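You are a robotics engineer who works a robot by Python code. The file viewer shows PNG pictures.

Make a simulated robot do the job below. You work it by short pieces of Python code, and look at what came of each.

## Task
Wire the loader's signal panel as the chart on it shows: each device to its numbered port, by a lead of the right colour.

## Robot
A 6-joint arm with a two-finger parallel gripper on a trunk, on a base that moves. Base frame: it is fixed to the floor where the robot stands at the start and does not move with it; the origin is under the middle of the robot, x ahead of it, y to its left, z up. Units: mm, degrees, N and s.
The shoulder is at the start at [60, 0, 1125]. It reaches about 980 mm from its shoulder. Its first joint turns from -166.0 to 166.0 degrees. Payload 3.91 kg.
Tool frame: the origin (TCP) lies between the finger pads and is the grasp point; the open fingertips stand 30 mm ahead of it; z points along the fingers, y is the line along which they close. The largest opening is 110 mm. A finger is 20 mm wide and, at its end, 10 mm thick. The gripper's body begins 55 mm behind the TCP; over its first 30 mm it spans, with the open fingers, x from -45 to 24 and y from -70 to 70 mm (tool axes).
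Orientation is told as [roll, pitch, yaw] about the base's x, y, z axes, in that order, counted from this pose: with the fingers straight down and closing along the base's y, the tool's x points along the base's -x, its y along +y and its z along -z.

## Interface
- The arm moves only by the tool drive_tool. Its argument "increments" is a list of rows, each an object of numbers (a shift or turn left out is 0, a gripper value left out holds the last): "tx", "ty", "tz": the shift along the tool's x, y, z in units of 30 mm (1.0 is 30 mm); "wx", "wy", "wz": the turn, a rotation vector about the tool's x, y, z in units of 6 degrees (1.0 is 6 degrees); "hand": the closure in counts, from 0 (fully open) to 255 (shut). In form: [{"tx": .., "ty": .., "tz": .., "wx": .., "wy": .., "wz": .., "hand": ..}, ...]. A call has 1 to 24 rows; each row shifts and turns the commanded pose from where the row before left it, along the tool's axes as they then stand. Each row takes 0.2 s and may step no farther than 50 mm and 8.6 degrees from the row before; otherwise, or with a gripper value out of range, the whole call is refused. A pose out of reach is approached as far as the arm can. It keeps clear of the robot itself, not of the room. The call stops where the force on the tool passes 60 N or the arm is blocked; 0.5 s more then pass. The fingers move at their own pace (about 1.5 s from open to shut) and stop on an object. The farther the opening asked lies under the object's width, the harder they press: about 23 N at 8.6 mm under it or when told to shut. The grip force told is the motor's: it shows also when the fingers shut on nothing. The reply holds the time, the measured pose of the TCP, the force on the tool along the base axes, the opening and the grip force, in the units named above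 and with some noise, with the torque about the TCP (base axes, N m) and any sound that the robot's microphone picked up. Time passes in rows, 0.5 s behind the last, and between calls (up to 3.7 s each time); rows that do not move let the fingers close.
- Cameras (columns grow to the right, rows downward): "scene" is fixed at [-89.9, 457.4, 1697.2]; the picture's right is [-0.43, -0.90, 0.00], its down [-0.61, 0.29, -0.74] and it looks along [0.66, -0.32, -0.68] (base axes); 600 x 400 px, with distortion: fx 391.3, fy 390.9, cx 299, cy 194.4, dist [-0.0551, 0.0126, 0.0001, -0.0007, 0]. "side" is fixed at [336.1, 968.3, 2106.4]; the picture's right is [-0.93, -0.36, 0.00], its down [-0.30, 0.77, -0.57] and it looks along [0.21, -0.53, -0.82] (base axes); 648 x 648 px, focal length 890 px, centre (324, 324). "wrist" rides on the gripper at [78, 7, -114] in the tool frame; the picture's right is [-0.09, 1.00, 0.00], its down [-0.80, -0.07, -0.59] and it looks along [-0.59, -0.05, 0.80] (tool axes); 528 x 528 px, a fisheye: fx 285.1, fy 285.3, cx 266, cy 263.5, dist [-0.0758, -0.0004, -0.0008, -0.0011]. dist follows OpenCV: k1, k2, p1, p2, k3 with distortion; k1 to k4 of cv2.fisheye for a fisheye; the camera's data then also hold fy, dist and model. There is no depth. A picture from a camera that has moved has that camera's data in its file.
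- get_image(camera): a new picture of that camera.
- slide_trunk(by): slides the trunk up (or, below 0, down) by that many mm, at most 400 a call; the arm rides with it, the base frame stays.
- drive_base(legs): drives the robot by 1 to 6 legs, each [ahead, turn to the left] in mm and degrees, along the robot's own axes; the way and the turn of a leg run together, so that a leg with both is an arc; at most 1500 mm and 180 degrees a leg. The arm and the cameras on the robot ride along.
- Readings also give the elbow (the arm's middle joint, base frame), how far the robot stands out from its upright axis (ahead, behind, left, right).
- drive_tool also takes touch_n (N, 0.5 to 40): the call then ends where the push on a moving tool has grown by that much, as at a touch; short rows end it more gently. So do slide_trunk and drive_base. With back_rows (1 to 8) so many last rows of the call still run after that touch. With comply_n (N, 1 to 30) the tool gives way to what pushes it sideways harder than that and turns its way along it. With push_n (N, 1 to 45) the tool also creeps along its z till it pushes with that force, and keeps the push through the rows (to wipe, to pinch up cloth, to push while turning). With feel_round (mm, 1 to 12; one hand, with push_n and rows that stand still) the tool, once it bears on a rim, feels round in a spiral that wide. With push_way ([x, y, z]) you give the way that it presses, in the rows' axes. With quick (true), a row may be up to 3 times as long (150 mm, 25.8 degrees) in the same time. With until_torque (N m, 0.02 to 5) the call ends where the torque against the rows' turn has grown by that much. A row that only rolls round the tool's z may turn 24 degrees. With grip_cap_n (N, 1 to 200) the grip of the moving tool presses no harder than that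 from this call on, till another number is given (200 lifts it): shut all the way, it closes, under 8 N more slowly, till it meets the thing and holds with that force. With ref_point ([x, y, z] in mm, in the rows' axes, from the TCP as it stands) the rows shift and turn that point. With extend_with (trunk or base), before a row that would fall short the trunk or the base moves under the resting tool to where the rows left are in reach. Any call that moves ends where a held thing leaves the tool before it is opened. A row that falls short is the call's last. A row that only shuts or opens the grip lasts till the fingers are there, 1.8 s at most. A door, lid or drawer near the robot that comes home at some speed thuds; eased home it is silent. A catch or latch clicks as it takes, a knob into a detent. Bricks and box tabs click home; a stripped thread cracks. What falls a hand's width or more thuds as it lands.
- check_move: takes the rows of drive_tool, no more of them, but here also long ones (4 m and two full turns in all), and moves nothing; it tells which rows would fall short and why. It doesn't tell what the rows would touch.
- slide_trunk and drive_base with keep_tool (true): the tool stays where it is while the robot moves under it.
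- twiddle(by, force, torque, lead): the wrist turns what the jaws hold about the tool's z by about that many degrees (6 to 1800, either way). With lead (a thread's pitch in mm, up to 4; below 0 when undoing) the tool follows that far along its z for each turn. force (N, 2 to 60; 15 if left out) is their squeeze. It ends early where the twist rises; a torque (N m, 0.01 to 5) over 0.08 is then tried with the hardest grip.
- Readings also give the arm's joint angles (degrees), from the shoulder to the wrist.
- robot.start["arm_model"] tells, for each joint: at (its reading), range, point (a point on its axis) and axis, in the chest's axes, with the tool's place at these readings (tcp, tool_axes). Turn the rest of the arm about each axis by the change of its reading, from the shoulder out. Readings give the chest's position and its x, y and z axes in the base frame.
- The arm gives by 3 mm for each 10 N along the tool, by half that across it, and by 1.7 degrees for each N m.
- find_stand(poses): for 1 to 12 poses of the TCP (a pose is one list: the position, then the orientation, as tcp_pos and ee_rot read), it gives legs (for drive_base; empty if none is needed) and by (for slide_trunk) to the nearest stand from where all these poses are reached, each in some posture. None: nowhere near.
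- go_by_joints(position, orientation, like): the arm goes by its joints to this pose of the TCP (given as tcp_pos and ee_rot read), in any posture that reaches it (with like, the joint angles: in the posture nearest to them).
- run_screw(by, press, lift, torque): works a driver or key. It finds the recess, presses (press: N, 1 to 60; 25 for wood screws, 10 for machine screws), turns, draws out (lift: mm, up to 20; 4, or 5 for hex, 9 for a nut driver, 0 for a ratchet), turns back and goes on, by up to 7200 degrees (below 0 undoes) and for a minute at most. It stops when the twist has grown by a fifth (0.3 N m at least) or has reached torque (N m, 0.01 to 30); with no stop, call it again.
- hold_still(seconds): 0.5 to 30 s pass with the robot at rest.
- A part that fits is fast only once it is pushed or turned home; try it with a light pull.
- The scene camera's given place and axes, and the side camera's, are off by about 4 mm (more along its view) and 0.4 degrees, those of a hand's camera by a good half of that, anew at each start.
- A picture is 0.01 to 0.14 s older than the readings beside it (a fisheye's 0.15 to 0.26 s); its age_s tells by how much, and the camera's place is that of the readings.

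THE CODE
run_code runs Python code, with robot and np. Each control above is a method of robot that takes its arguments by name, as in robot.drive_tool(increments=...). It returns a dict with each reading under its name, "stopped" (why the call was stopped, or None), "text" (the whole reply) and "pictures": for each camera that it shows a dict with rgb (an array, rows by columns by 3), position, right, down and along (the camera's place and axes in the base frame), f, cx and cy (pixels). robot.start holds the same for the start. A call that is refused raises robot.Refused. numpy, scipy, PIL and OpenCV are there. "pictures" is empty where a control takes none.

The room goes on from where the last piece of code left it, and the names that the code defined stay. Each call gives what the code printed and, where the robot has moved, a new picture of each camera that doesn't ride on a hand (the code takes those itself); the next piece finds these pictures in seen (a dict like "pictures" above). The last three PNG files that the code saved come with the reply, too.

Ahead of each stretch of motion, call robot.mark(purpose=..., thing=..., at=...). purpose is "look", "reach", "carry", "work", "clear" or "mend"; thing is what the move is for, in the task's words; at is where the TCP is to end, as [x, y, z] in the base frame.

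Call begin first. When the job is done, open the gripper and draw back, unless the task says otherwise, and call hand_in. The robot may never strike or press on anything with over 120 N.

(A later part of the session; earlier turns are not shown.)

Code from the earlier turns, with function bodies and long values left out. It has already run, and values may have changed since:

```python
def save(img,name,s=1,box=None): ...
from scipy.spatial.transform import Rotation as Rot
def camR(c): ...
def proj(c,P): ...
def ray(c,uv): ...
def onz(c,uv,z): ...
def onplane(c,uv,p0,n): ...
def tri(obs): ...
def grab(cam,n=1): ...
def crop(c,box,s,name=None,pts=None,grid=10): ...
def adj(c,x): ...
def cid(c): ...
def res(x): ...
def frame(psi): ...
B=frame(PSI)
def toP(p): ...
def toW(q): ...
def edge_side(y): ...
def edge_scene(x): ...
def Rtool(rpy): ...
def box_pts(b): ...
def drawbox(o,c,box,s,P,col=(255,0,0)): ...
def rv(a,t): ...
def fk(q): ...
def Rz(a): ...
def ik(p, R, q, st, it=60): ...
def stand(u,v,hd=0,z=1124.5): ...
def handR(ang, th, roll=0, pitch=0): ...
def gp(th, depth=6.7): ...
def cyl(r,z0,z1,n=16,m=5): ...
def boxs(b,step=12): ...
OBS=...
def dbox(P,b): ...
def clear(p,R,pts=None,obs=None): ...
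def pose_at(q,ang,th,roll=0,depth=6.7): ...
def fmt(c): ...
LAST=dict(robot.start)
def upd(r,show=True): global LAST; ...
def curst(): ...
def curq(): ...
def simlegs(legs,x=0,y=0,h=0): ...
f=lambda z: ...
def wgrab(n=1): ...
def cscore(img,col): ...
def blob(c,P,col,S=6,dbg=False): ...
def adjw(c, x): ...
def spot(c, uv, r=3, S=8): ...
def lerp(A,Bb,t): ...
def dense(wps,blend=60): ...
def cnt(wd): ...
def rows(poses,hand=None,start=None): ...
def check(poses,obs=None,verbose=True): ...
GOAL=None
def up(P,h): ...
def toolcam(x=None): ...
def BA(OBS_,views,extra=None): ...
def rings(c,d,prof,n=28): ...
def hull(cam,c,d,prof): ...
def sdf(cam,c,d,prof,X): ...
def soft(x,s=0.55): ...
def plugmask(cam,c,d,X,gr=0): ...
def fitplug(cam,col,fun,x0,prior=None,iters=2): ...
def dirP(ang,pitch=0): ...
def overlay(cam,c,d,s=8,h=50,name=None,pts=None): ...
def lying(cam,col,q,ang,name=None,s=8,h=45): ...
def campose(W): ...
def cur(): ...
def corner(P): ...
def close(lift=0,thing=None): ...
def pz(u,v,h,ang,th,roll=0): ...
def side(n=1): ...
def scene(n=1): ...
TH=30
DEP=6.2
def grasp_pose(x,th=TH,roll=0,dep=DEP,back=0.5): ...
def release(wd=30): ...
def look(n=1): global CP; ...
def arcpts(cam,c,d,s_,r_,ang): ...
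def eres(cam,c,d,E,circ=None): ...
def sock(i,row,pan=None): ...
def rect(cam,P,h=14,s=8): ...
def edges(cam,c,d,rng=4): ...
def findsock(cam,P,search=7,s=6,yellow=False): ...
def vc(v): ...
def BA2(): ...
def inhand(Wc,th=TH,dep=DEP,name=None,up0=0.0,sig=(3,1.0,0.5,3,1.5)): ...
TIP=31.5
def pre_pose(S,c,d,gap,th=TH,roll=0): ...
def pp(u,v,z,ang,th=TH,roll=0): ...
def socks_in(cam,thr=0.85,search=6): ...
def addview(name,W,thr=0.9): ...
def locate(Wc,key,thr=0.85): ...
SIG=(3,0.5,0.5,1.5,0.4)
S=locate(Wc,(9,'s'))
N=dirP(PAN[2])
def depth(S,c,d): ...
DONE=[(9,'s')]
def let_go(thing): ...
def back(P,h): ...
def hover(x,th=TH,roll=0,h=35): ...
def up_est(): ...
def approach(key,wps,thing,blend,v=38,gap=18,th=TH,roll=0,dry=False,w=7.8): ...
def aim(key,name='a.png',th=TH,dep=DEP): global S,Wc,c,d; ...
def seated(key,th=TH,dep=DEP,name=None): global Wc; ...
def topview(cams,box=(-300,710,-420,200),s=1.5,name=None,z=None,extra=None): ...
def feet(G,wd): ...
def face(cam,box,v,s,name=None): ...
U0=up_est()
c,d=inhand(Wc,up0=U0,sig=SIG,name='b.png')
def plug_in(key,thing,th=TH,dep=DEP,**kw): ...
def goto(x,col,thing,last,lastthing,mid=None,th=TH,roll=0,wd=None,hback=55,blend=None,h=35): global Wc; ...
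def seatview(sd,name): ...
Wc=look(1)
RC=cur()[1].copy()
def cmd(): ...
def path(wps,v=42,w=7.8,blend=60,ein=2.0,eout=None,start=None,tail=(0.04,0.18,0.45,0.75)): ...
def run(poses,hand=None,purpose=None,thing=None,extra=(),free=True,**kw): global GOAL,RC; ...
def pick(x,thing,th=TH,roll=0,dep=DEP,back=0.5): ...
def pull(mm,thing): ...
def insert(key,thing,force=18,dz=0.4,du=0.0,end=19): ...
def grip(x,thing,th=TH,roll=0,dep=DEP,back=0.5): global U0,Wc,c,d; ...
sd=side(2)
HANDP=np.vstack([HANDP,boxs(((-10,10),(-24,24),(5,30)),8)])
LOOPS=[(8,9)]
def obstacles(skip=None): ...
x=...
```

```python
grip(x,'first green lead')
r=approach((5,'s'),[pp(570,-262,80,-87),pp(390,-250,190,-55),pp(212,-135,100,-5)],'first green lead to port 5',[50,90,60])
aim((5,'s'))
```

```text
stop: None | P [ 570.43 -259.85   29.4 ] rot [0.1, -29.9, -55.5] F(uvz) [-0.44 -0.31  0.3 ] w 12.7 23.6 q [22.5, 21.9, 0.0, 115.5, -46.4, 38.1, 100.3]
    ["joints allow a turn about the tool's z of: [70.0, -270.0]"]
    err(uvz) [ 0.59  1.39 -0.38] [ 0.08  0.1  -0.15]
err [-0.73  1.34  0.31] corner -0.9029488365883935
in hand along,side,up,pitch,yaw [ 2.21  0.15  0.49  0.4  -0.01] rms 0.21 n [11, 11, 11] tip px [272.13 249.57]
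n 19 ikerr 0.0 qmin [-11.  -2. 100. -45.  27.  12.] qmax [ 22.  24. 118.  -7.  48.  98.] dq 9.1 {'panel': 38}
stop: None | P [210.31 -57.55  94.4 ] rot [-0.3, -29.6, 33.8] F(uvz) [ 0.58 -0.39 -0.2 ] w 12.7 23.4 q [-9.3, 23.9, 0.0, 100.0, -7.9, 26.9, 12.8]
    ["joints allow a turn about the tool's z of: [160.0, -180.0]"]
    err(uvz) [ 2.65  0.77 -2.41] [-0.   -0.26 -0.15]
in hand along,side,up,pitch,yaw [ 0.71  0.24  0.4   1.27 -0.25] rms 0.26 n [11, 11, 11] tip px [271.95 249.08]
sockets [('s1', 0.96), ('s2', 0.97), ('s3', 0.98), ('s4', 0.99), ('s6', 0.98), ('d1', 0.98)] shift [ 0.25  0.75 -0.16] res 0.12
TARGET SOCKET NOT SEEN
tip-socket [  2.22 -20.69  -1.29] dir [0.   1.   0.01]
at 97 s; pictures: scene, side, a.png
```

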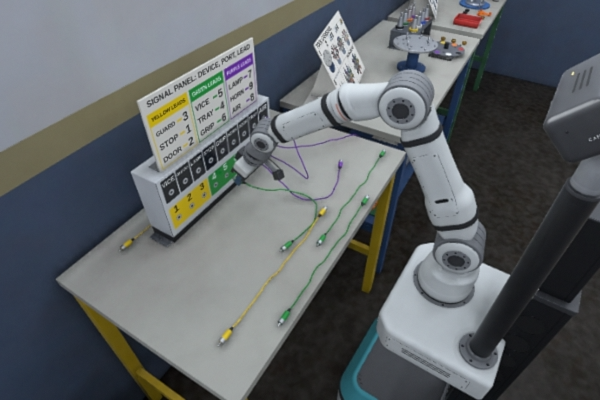

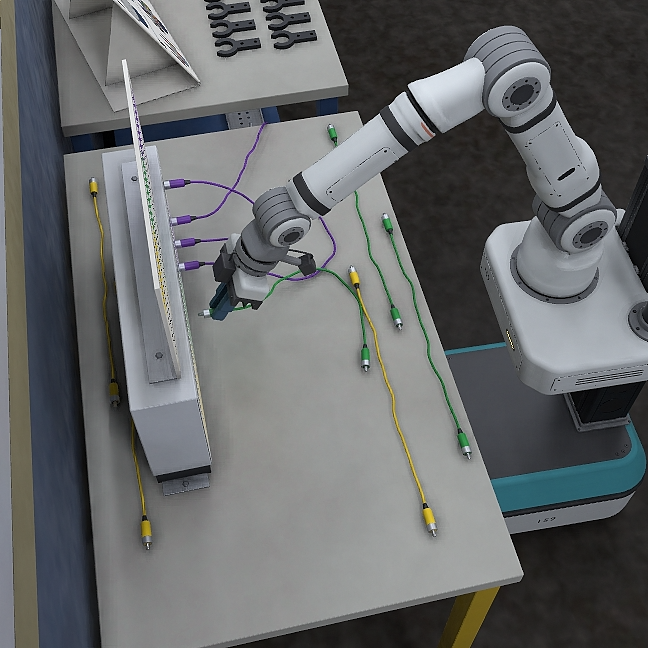

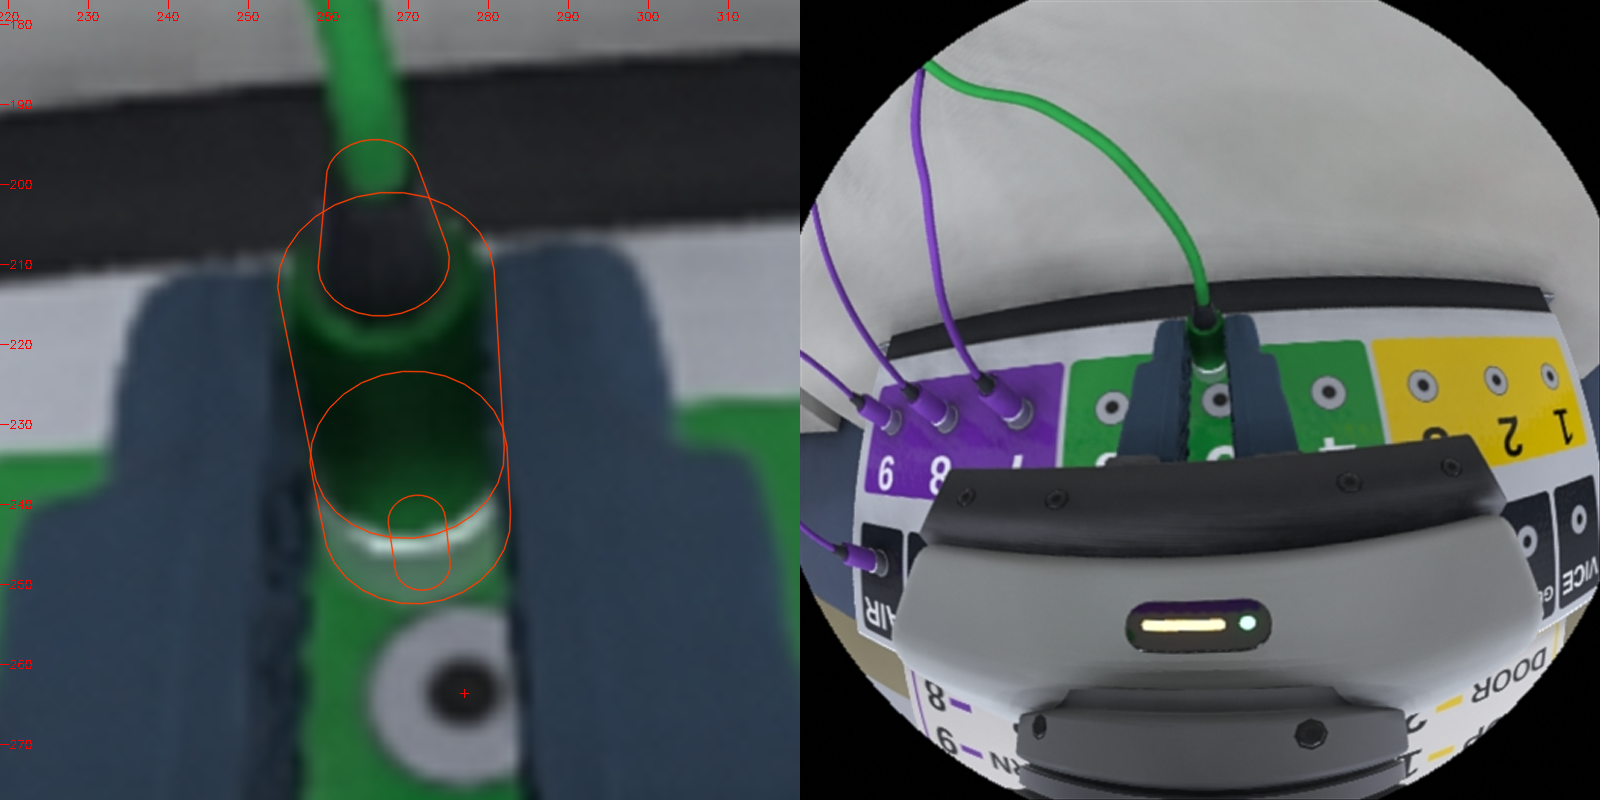

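```python
plug_in((5,'s'),'first green lead into port 5',dz=0.6)
sd=side(2); topview(sd,name='a.png');
```

```text
stop: stopped in row 14: the force on the tool changed by as much as was asked; the commanded pose now lies on the row's line, as far along as the tool got | P [207.3  -30.82  98.3 ] rot [-0.5, -29.0, 33.5] F(uvz) [ 4.05 -2.93  0.  ] w 12.7 22.9 q [-9.4, 27.5, 0.0, 93.3, -7.7, 30.8, 12.8]
    ["joints allow a turn about the tool's z of: [160.0, -180.0]", 'heard: snap', "stopped in row 14: the force on the tool changed by as much as was asked; the commanded pose now lies on the row's line, as far along as the tool got"]
    err(uvz) [ -0.19 -11.77   1.44] [-0.6  -0.36 -0.5 ]
in hand along,side,up,pitch,yaw [ 0.26  0.11  0.26  0.17 -0.14] rms 0.38 n [11, 11, 11] tip px [271.74 247.75]
sockets [('s1', 0.95), ('s2', 0.97), ('s3', 0.97), ('s4', 0.99), ('s6', 0.99), ('d2', 0.98), ('d8', 0.88)] shift [ 0.2  -0.53  0.36] res 0.12
TARGET SOCKET NOT SEEN
seat [-0.13  7.61  0.41]
stop: None | P [208.22 -30.35  97.5 ] rot [-0.2, -29.9, 33.5] F(uvz) [ 4.71  4.55 -0.9 ] w 12.7 23.2 q [-9.3, 27.0, 0.0, 94.4, -7.6, 29.1, 12.7]
    ["joints allow a turn about the tool's z of: [160.0, -180.0]"]
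    err(uvz) [ 1.27  4.22 -0.92] [ 0.3  -0.1  -0.35]
in hand along,side,up,pitch,yaw [ 0.08  0.06  0.32  0.4  -0.14] rms 0.24 n [11, 11, 11] tip px [271.66 247.89]
sockets [('s1', 0.95), ('s2', 0.97), ('s3', 0.97), ('s4', 0.99), ('s6', 0.99), ('d2', 0.98)] shift [0.85 0.5  0.35] res 0.35
TARGET SOCKET NOT SEEN
seat [-0.12  7.5   0.63]
at 101 s; pictures: scene, side, b.png, a.png
```

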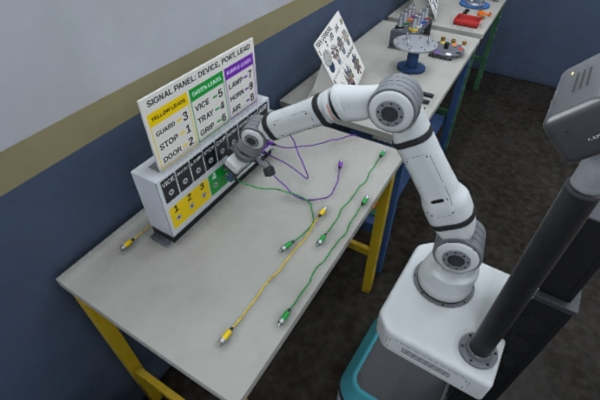

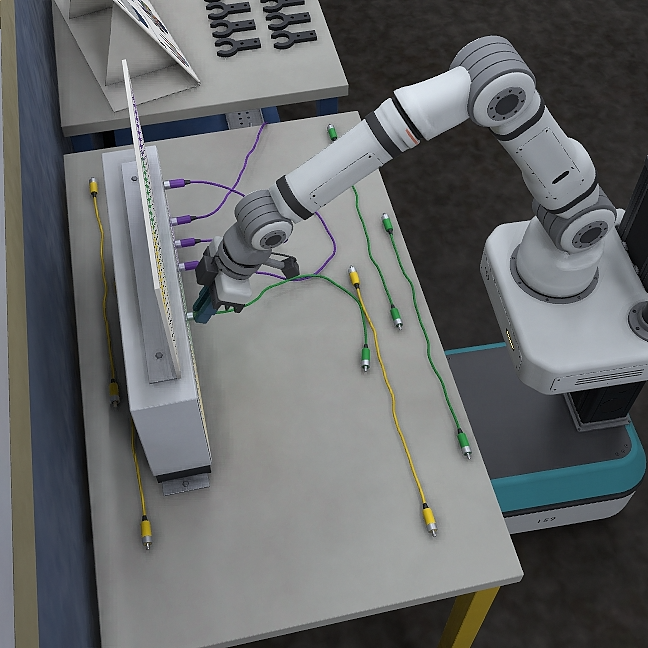

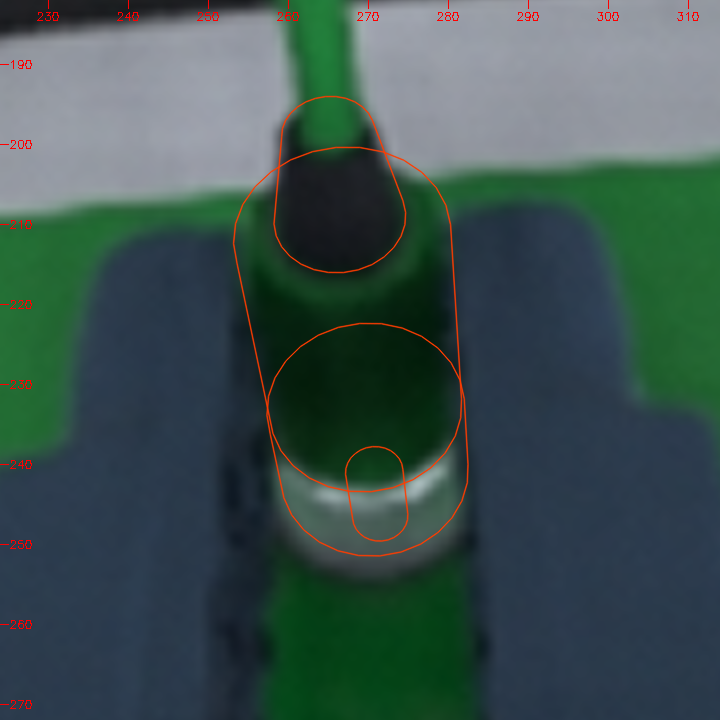

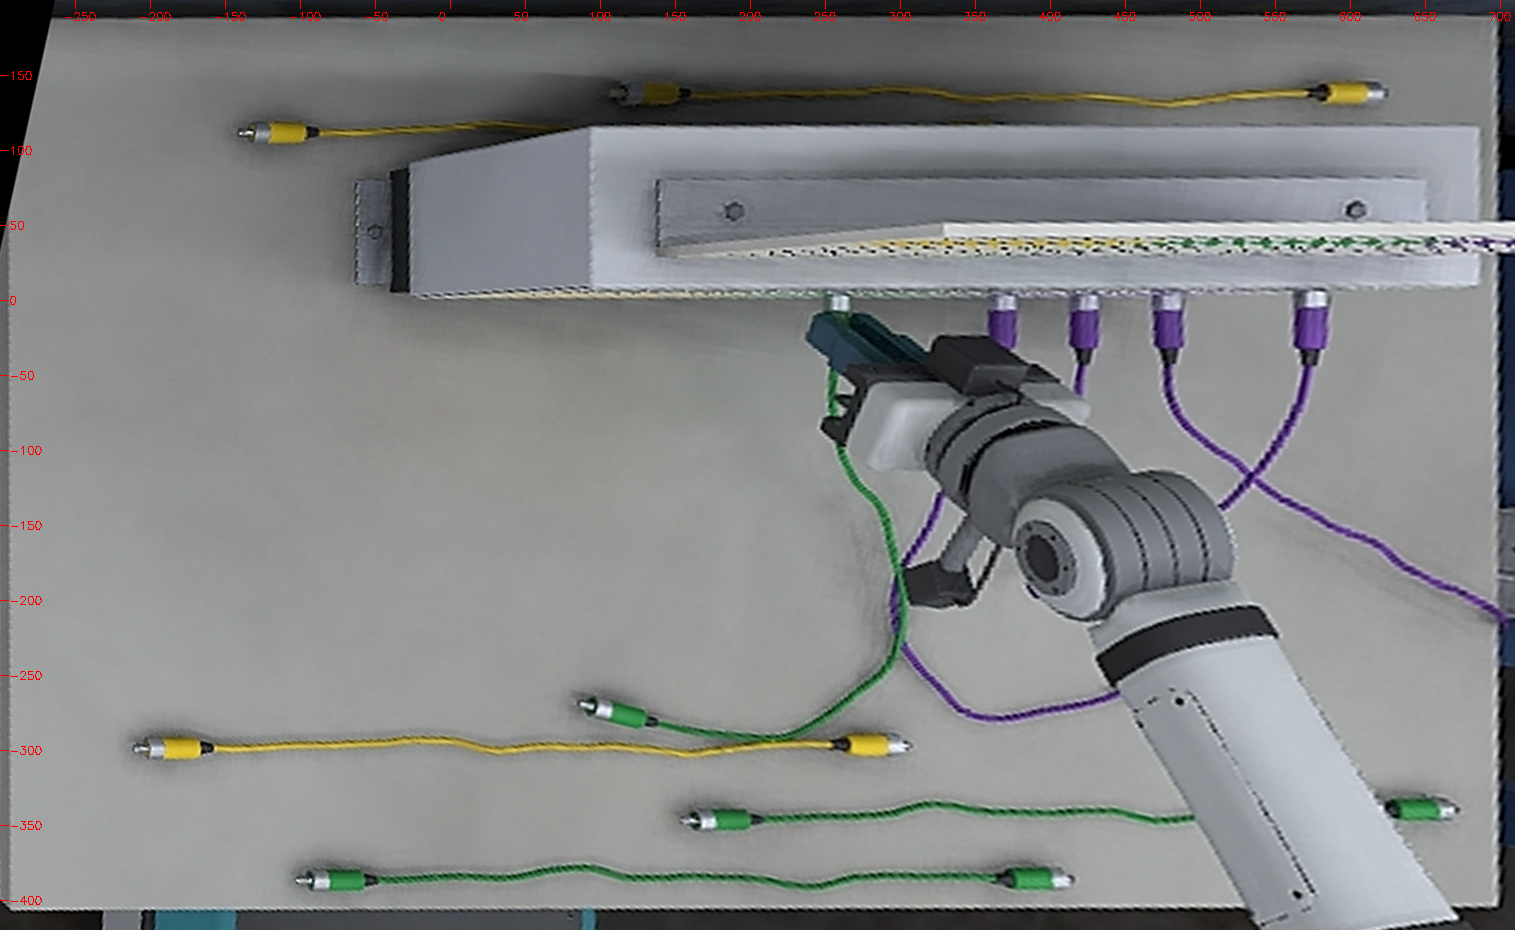

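```python
x=goto(np.array([185.5,-344.5,90]),'G','second green lead',(5,'s'),'first green lead in port 5',hback=70)
```

```text
stop: None | P [205.92 -32.9   97.6 ] rot [-0.4, -29.8, 33.4] F(uvz) [-0.33  0.58  0.1 ] w 28.5 0.1 q [-9.4, 27.0, 0.0, 94.3, -7.7, 29.3, 12.9]
    ['mean force: [0.83, -0.63, -0.44]', "joints allow a turn about the tool's z of: [160.0, -180.0]"]
n 17 ikerr 0.0 qmin [ -10.    0.   95.   -7.   30. -123.] qmax [  2.  25. 135.  40.  55.  12.] dq 15.2 {'panel': 21}
stop: None | P [ 195.29 -346.21   66.4 ] rot [-0.2, -30.0, 123.8] F(uvz) [ 0.61  0.19 -0.5 ] w 28.5 0.1 q [2.1, 3.5, 0.0, 134.9, 39.6, 51.6, -122.7]
    ["joints allow a turn about the tool's z of: [290.0, -50.0]"]
    err(uvz) [-0.63 -1.71  1.62] [0.17 0.   0.08]
plug [ 182.26 -346.35   90.82] rms 0.114 grow -0.56
at 106 s; pictures: scene, side, a.png
```

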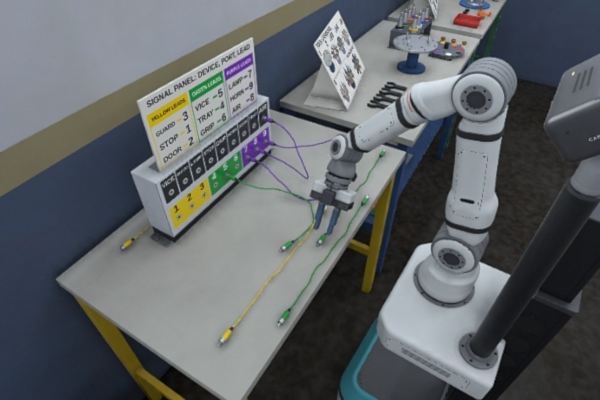

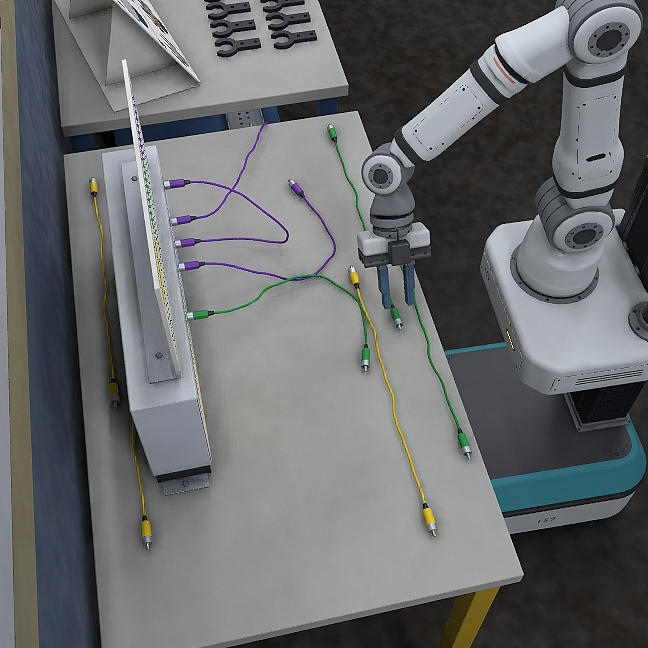

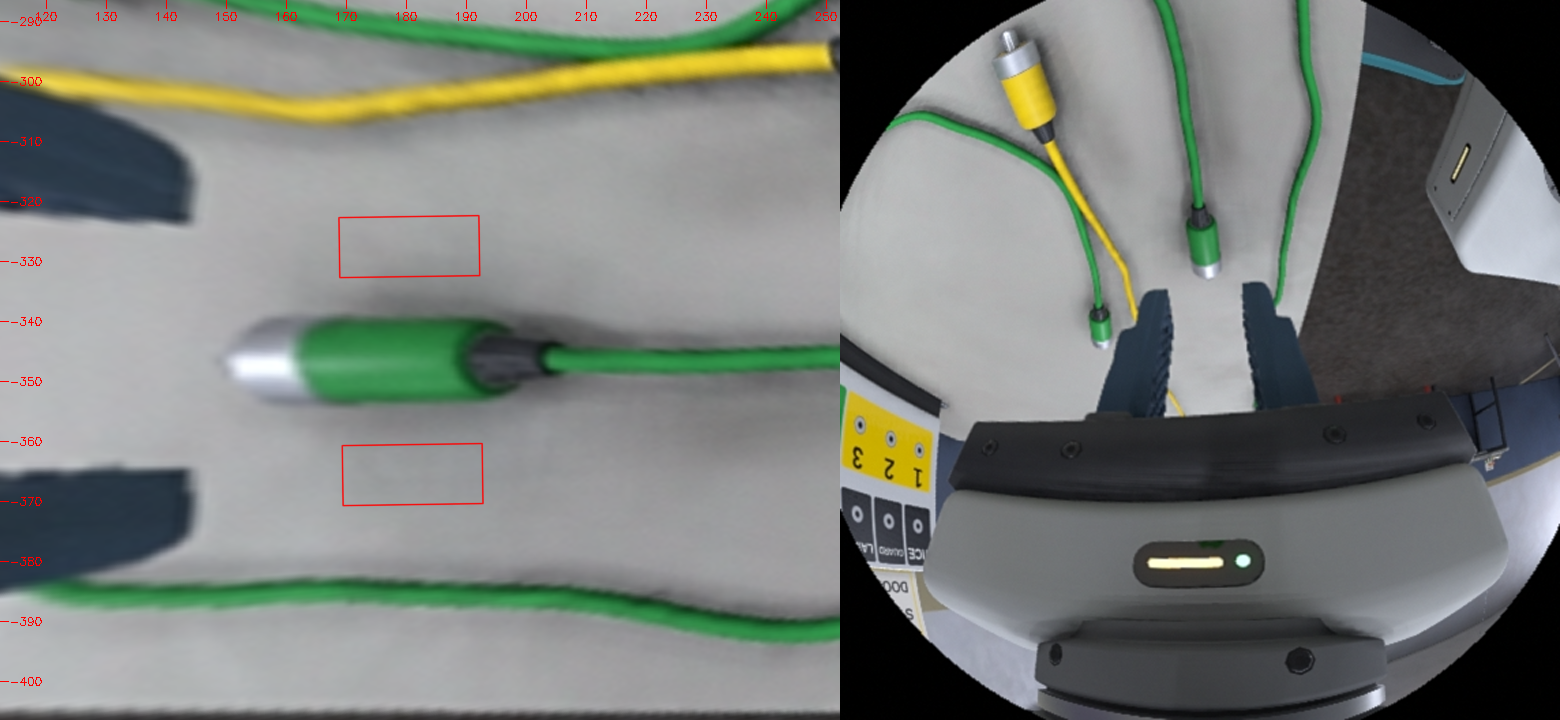

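```python
grip(x,'second green lead',back=1.0)
r=approach((4,'s'),[pp(182,-338,80,88),pp(175,-230,170,50),pp(156,-120,90,4)],'second green lead to port 4',[50,70,50])
aim((4,'s'))
```

```text
stop: None | P [ 194.85 -344.35   28.3 ] rot [-0.1, -30.3, 124.7] F(uvz) [-0.22 -0.33  4.7 ] w 12.6 22.2 q [1.9, 8.5, 0.0, 136.5, 43.1, 47.1, -128.9]
    ["joints allow a turn about the tool's z of: [300.0, -40.0]"]
    err(uvz) [ 1.66  1.84 -1.48] [0.08 0.3  0.21]
err [ 1.16  1.36 -1.25] corner -2.4231949042122096
in hand along,side,up,pitch,yaw [-0.74 -0.04  1.29  0.78 -0.12] rms 0.35 n [11, 11, 11] tip px [271.54 248.99]
n 18 ikerr 0.0 qmin [ -16.   -2.   97.  -12.   26. -126.] qmax [  2.  25. 136.  42.  54.  21.] dq 16.9 {'panel': 35, 'plugs5': 15}
stop: None | P [155.64 -54.71  97.4 ] rot [0.0, -29.4, 34.0] F(uvz) [ 0.22 -1.11 -0.3 ] w 12.6 22.5 q [-14.9, 25.4, 0.0, 97.0, -12.0, 29.2, 20.9]
    ["joints allow a turn about the tool's z of: [150.0, -190.0]"]
    err(uvz) [0.29 0.66 1.35] [0.18 0.   0.09]
in hand along,side,up,pitch,yaw [-2.39  0.27  1.08  0.7  -0.31] rms 0.5 n [11, 11, 11] tip px [271.67 247.44]
sockets [('s1', 0.97), ('s2', 0.97), ('s3', 0.98), ('s4', 0.93), ('s6', 0.99), ('d8', 0.98)] shift [1.41 1.8  1.86] res 0.16
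tip-socket [ -1.68 -20.25   0.21] dir [-0.  1.  0.]
at 112 s; pictures: scene, side, a.png
```

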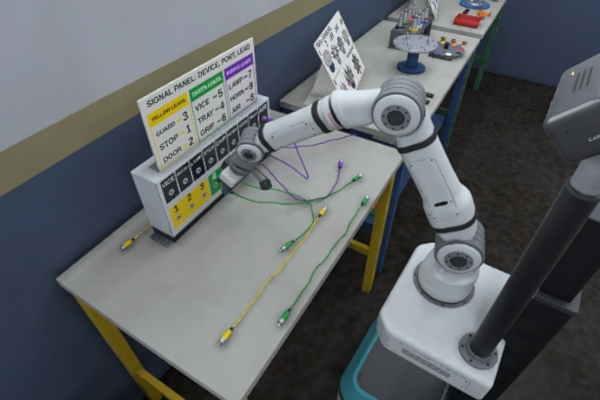

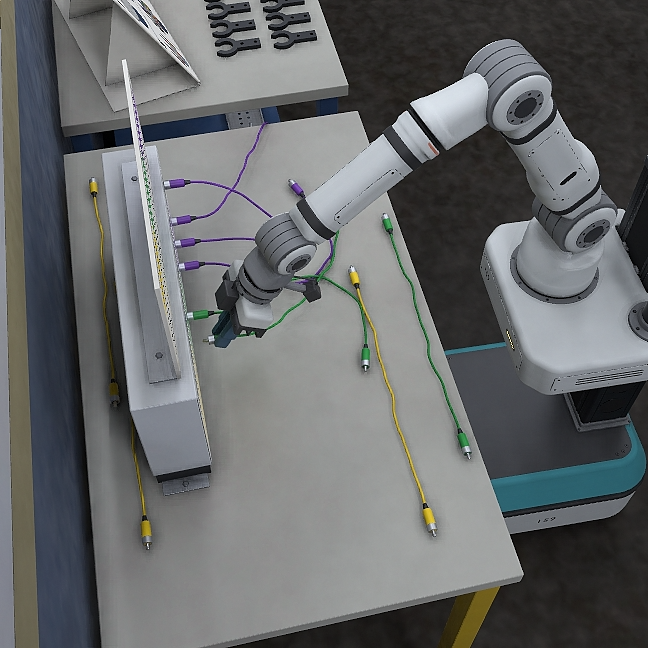

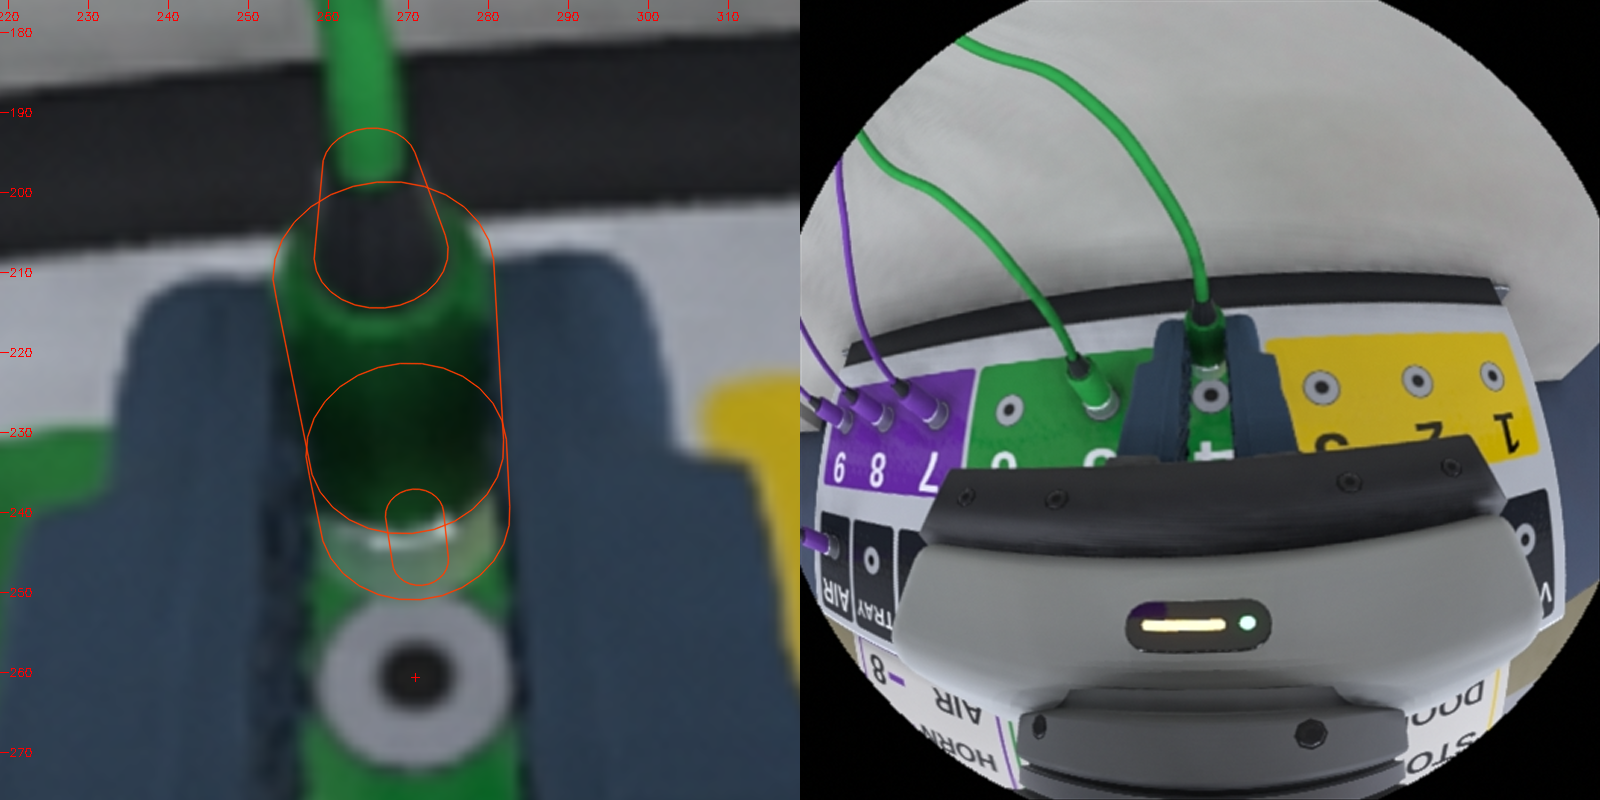

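```python
plug_in((4,'s'),'second green lead into port 4',dz=0.5)
sd=side(2); topview(sd,name='a.png');
```

```text
stop: stopped in row 14: the force on the tool changed by as much as was asked; the commanded pose now lies on the row's line, as far along as the tool got | P [156.68 -25.87  97.7 ] rot [0.2, -28.7, 33.9] F(uvz) [-0.99 -5.83  0.  ] w 13.0 23.1 q [-14.1, 29.1, 0.0, 90.7, -9.5, 32.3, 18.0]
    ["joints allow a turn about the tool's z of: [150.0, -190.0]", 'heard: snap', "stopped in row 14: the force on the tool changed by as much as was asked; the commanded pose now lies on the row's line, as far along as the tool got"]
    err(uvz) [ -0.32 -10.86  -0.76] [-0.57  0.17  0.06]
in hand along,side,up,pitch,yaw [-2.75  0.1   1.04  0.71 -0.11] rms 0.53 n [11, 11, 11] tip px [271.53 247.16]
sockets [('s1', 0.96), ('s2', 0.97), ('s3', 0.98), ('s6', 0.98), ('d1', 0.98), ('d7', 0.96), ('d8', 0.97)] shift [0.41 1.13 0.37] res 0.32
TARGET SOCKET NOT SEEN
seat [-0.12  8.22  0.39]
stop: None | P [156.68 -26.23  97.2 ] rot [0.2, -29.6, 34.0] F(uvz) [-0.81  4.38  1.  ] w 13.0 23.2 q [-14.2, 28.7, 0.0, 91.7, -10.4, 30.8, 18.8]
    ["joints allow a turn about the tool's z of: [150.0, -190.0]"]
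    err(uvz) [ 0.8   4.37 -0.24] [0.33 0.18 0.16]
in hand along,side,up,pitch,yaw [-2.79  0.2   1.07  0.68 -0.16] rms 0.49 n [11, 11, 11] tip px [271.65 247.13]
sockets [('s1', 0.97), ('s2', 0.97), ('s3', 0.98), ('s6', 0.98), ('d1', 0.98), ('d7', 0.94), ('d8', 0.97)] shift [0.23 0.4  0.51] res 0.57
TARGET SOCKET NOT SEEN
seat [-0.17  8.23  0.44]
at 116 s; pictures: scene, side, b.png, a.png
```

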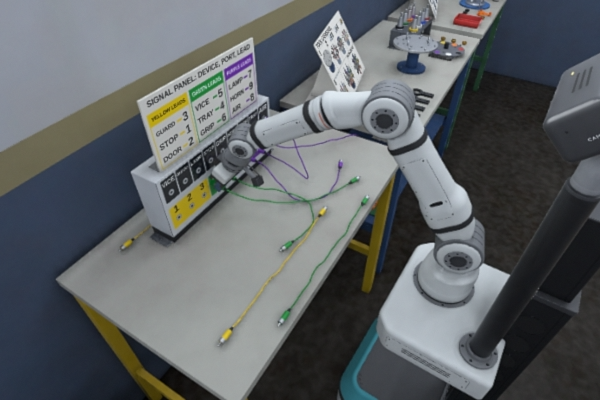

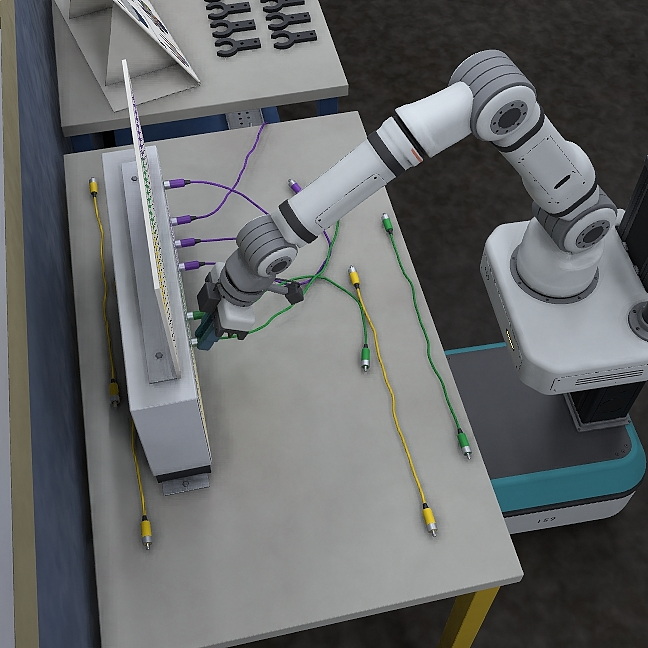

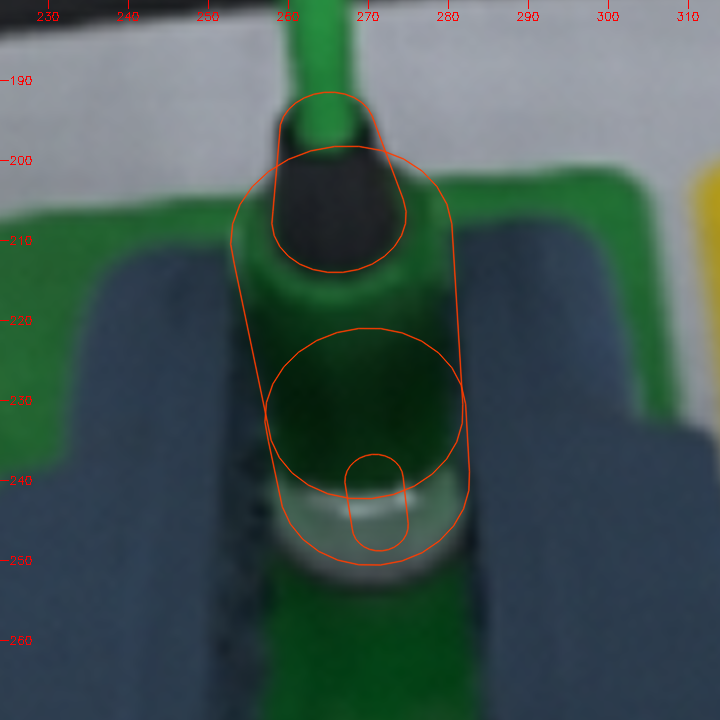

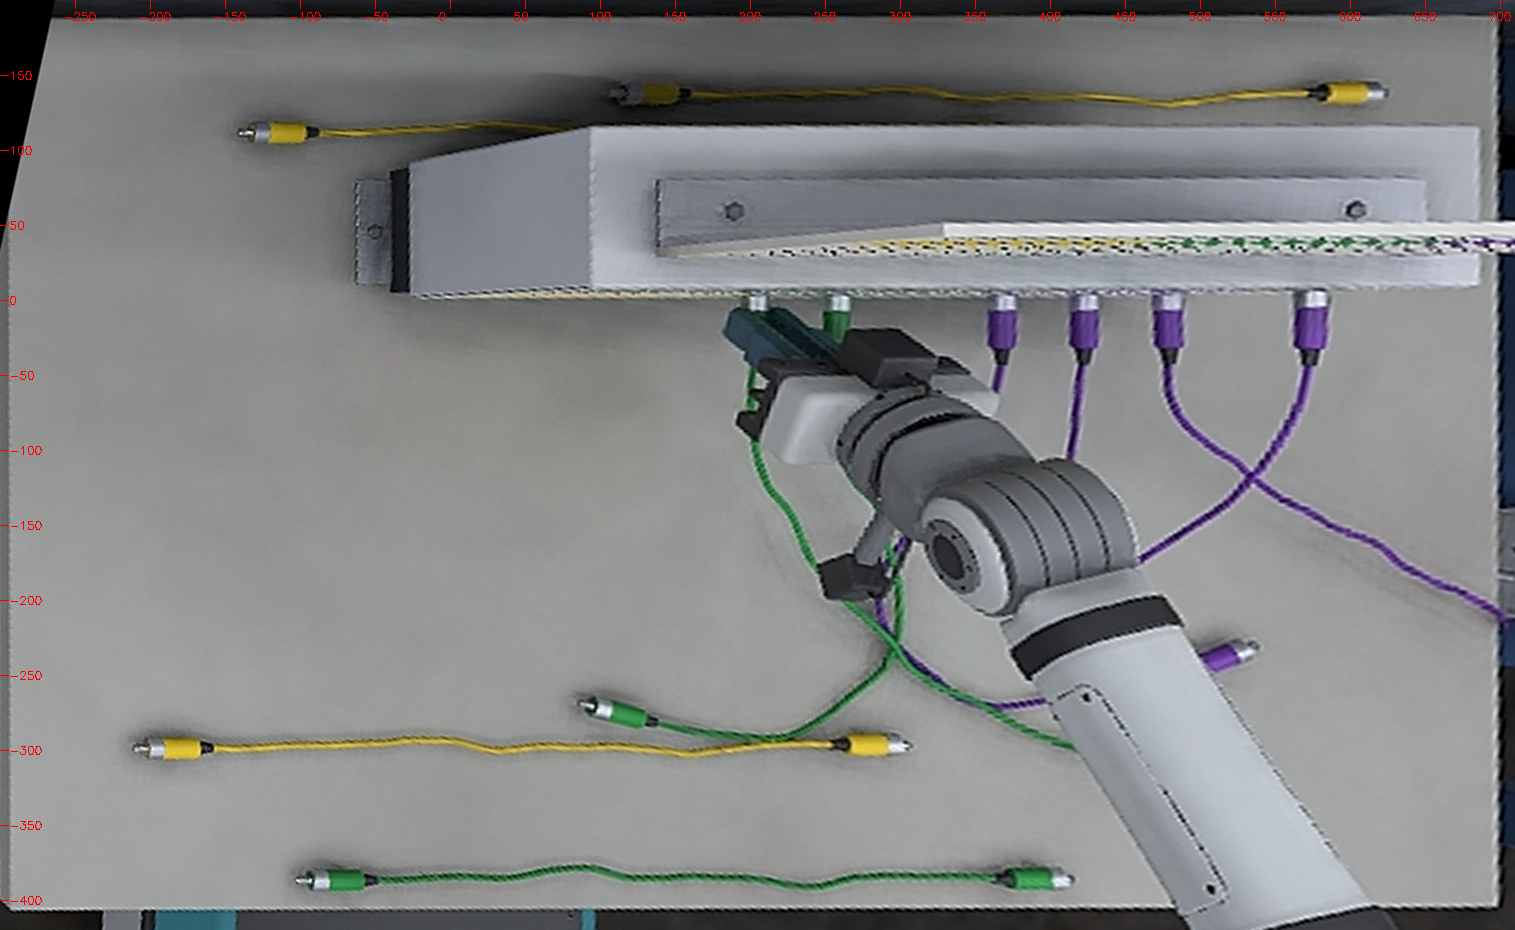

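```python
def pick(x,thing,th=TH,roll=0,dep=DEP,back=0.5):
    G=grasp_pose(x,th,roll,dep,back); ps=path([up(G,0.6)],v=17,tail=(0.25,0.65))
    r=run(ps,purpose='reach',thing=thing,extra=[dict(hand=255)])
    Wc=look(2); print('err',(cur()[0]-G[0])@B,'corner',corner(cur()))
    return Wc
x=goto(np.array([383.5,-384,-90]),'G','third green lead',(4,'s'),'second green lead in port 4',hback=70)
```

```text
stop: None | P [156.77 -26.28  97.2 ] rot [0.1, -29.5, 34.0] F(uvz) [-0.36  0.36  0.3 ] w 27.6 0.1 q [-14.2, 28.7, 0.0, 91.6, -10.5, 31.0, 18.8]
    ['mean force: [-0.24, 0.44, -0.47]', "joints allow a turn about the tool's z of: [150.0, -190.0]"]
n 17 ikerr 0.0 qmin [-15.  -5.  92. -42.  33.  19.] qmax [ -3.  27. 141. -10.  55. 120.] dq 12.3 {'panel': 14, 'plugs5': 19}
stop: None | P [ 373.52 -388.8    65.7 ] rot [-0.2, -30.1, -56.3] F(uvz) [-0.03  0.14 -0.2 ] w 27.6 0.0 q [-2.7, -2.1, 0.0, 141.4, -41.5, 49.2, 120.2]
    ["joints allow a turn about the tool's z of: [50.0, -290.0]"]
    err(uvz) [ 0.44 -4.8   0.92] [-0.17 -0.1  -0.02]
plug [ 385.82 -383.89  -89.97] rms 0.09 grow -0.63
at 121 s; pictures: scene, side, a.png
```

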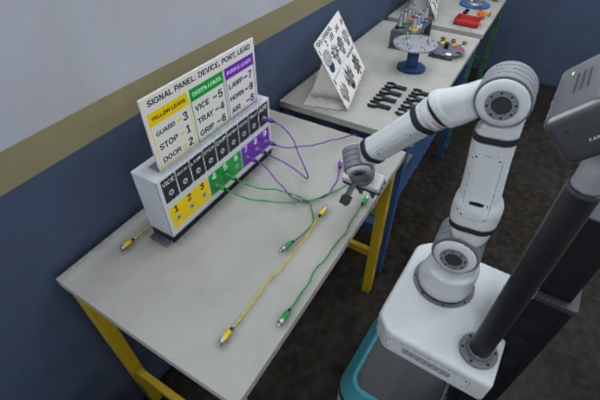

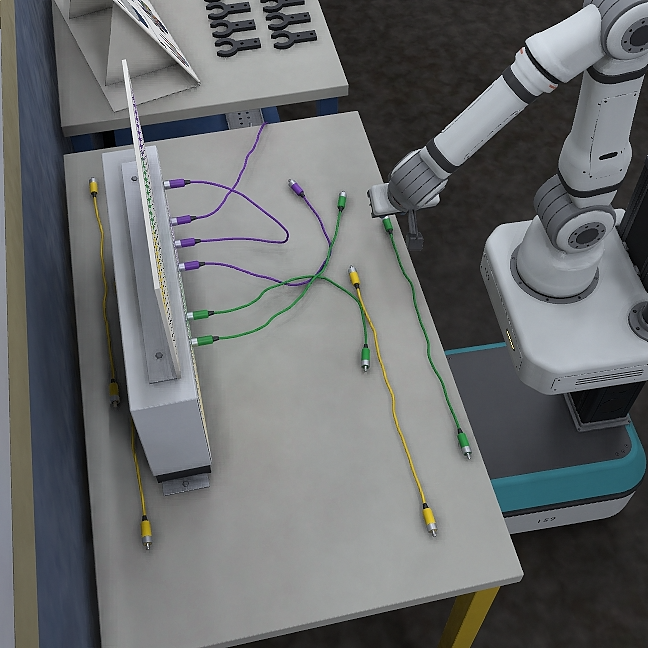

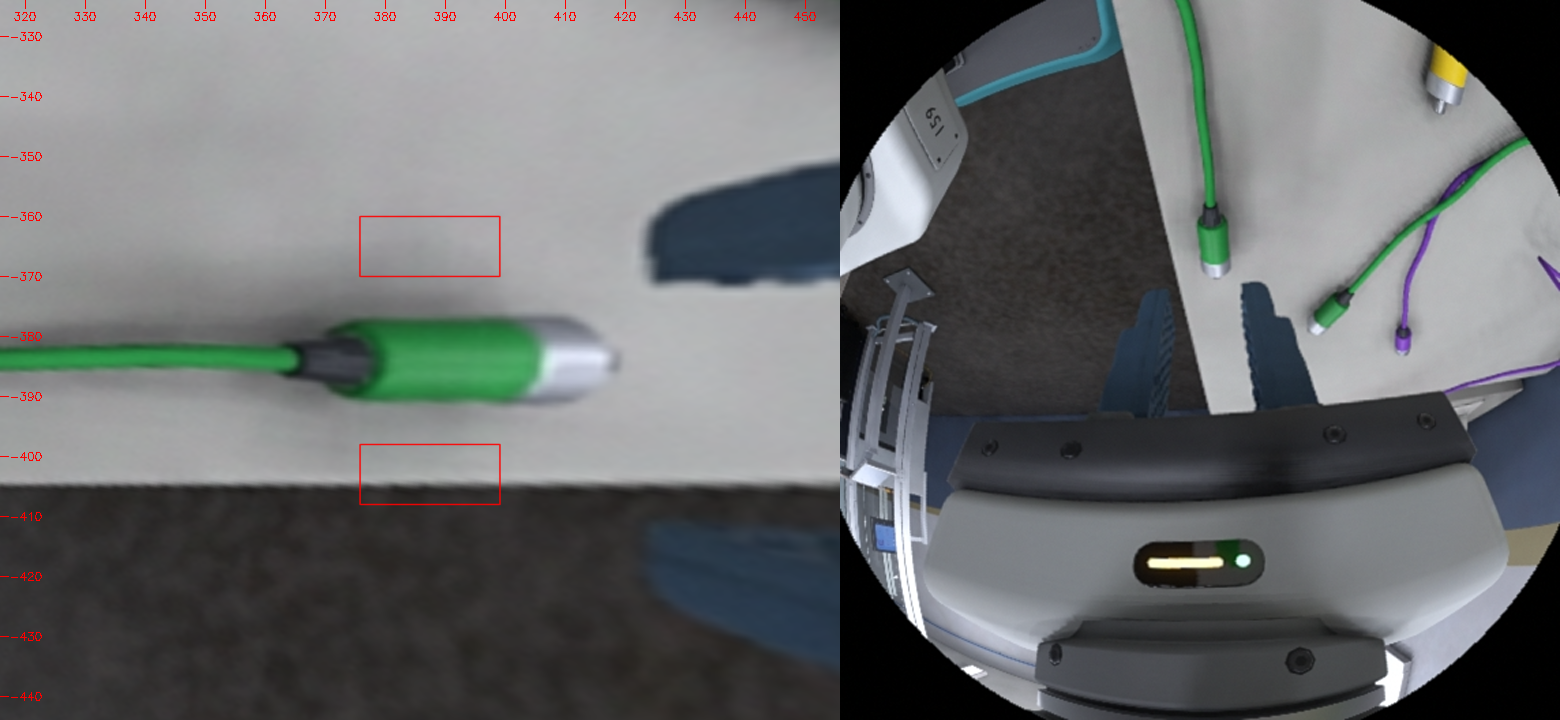

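```python
grip(x,'third green lead')
r=approach((6,'s'),[pp(390,-372,70,-86),pp(392,-280,150,-62),pp(325,-170,160,-25),pp(262,-112,88,-2)],'third green lead to port 6',[40,60,50,45])
aim((6,'s'))
```

```text
stop: None | P [ 376.15 -383.58   29.5 ] rot [-0.2, -30.1, -56.3] F(uvz) [ 0.03 -0.14  0.5 ] w 12.7 23.1 q [-2.4, 3.4, 0.0, 143.0, -46.3, 43.9, 126.8]
    ["joints allow a turn about the tool's z of: [40.0, -300.0]"]
    err(uvz) [ 0.74  0.31 -0.88] [-0.17 -0.1  -0.04]
err [ 0.48  0.47 -0.28] corner -1.4729160880465315
in hand along,side,up,pitch,yaw [-0.59  0.05  0.67  0.57  0.04] rms 0.33 n [11, 11, 11] tip px [271.76 248.03]
n 18 ikerr 0.0 qmin [ -4.  -5. 100. -45.  25.   2.] qmax [ -0.  24. 142.  -1.  51. 123.] dq 10.1 {'panel': 35, 'plugs7': 16, 'plugs5': 16}
stop: None | P [256.56 -53.72  95.6 ] rot [-0.1, -29.4, 33.7] F(uvz) [-0.03  0.86 -0.6 ] w 12.4 23.1 q [-4.1, 23.9, 0.0, 99.5, -2.0, 27.2, 3.1]
    ["joints allow a turn about the tool's z of: [170.0, -170.0]"]
    err(uvz) [-3.08  1.57 -1.04] [-0.03 -0.09 -0.1 ]
in hand along,side,up,pitch,yaw [-1.31 -0.03  0.58 -0.03  0.09] rms 0.28 n [11, 11, 11] tip px [271.57 246.95]
sockets [('s2', 0.96), ('s3', 0.97), ('s6', 0.94), ('d2', 0.98)] shift [ 0.58  1.82 -1.08] res 0.26
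tip-socket [ -3.31 -19.    -0.31] dir [-0.    1.   -0.01]
at 126 s; pictures: scene, side, a.png
```

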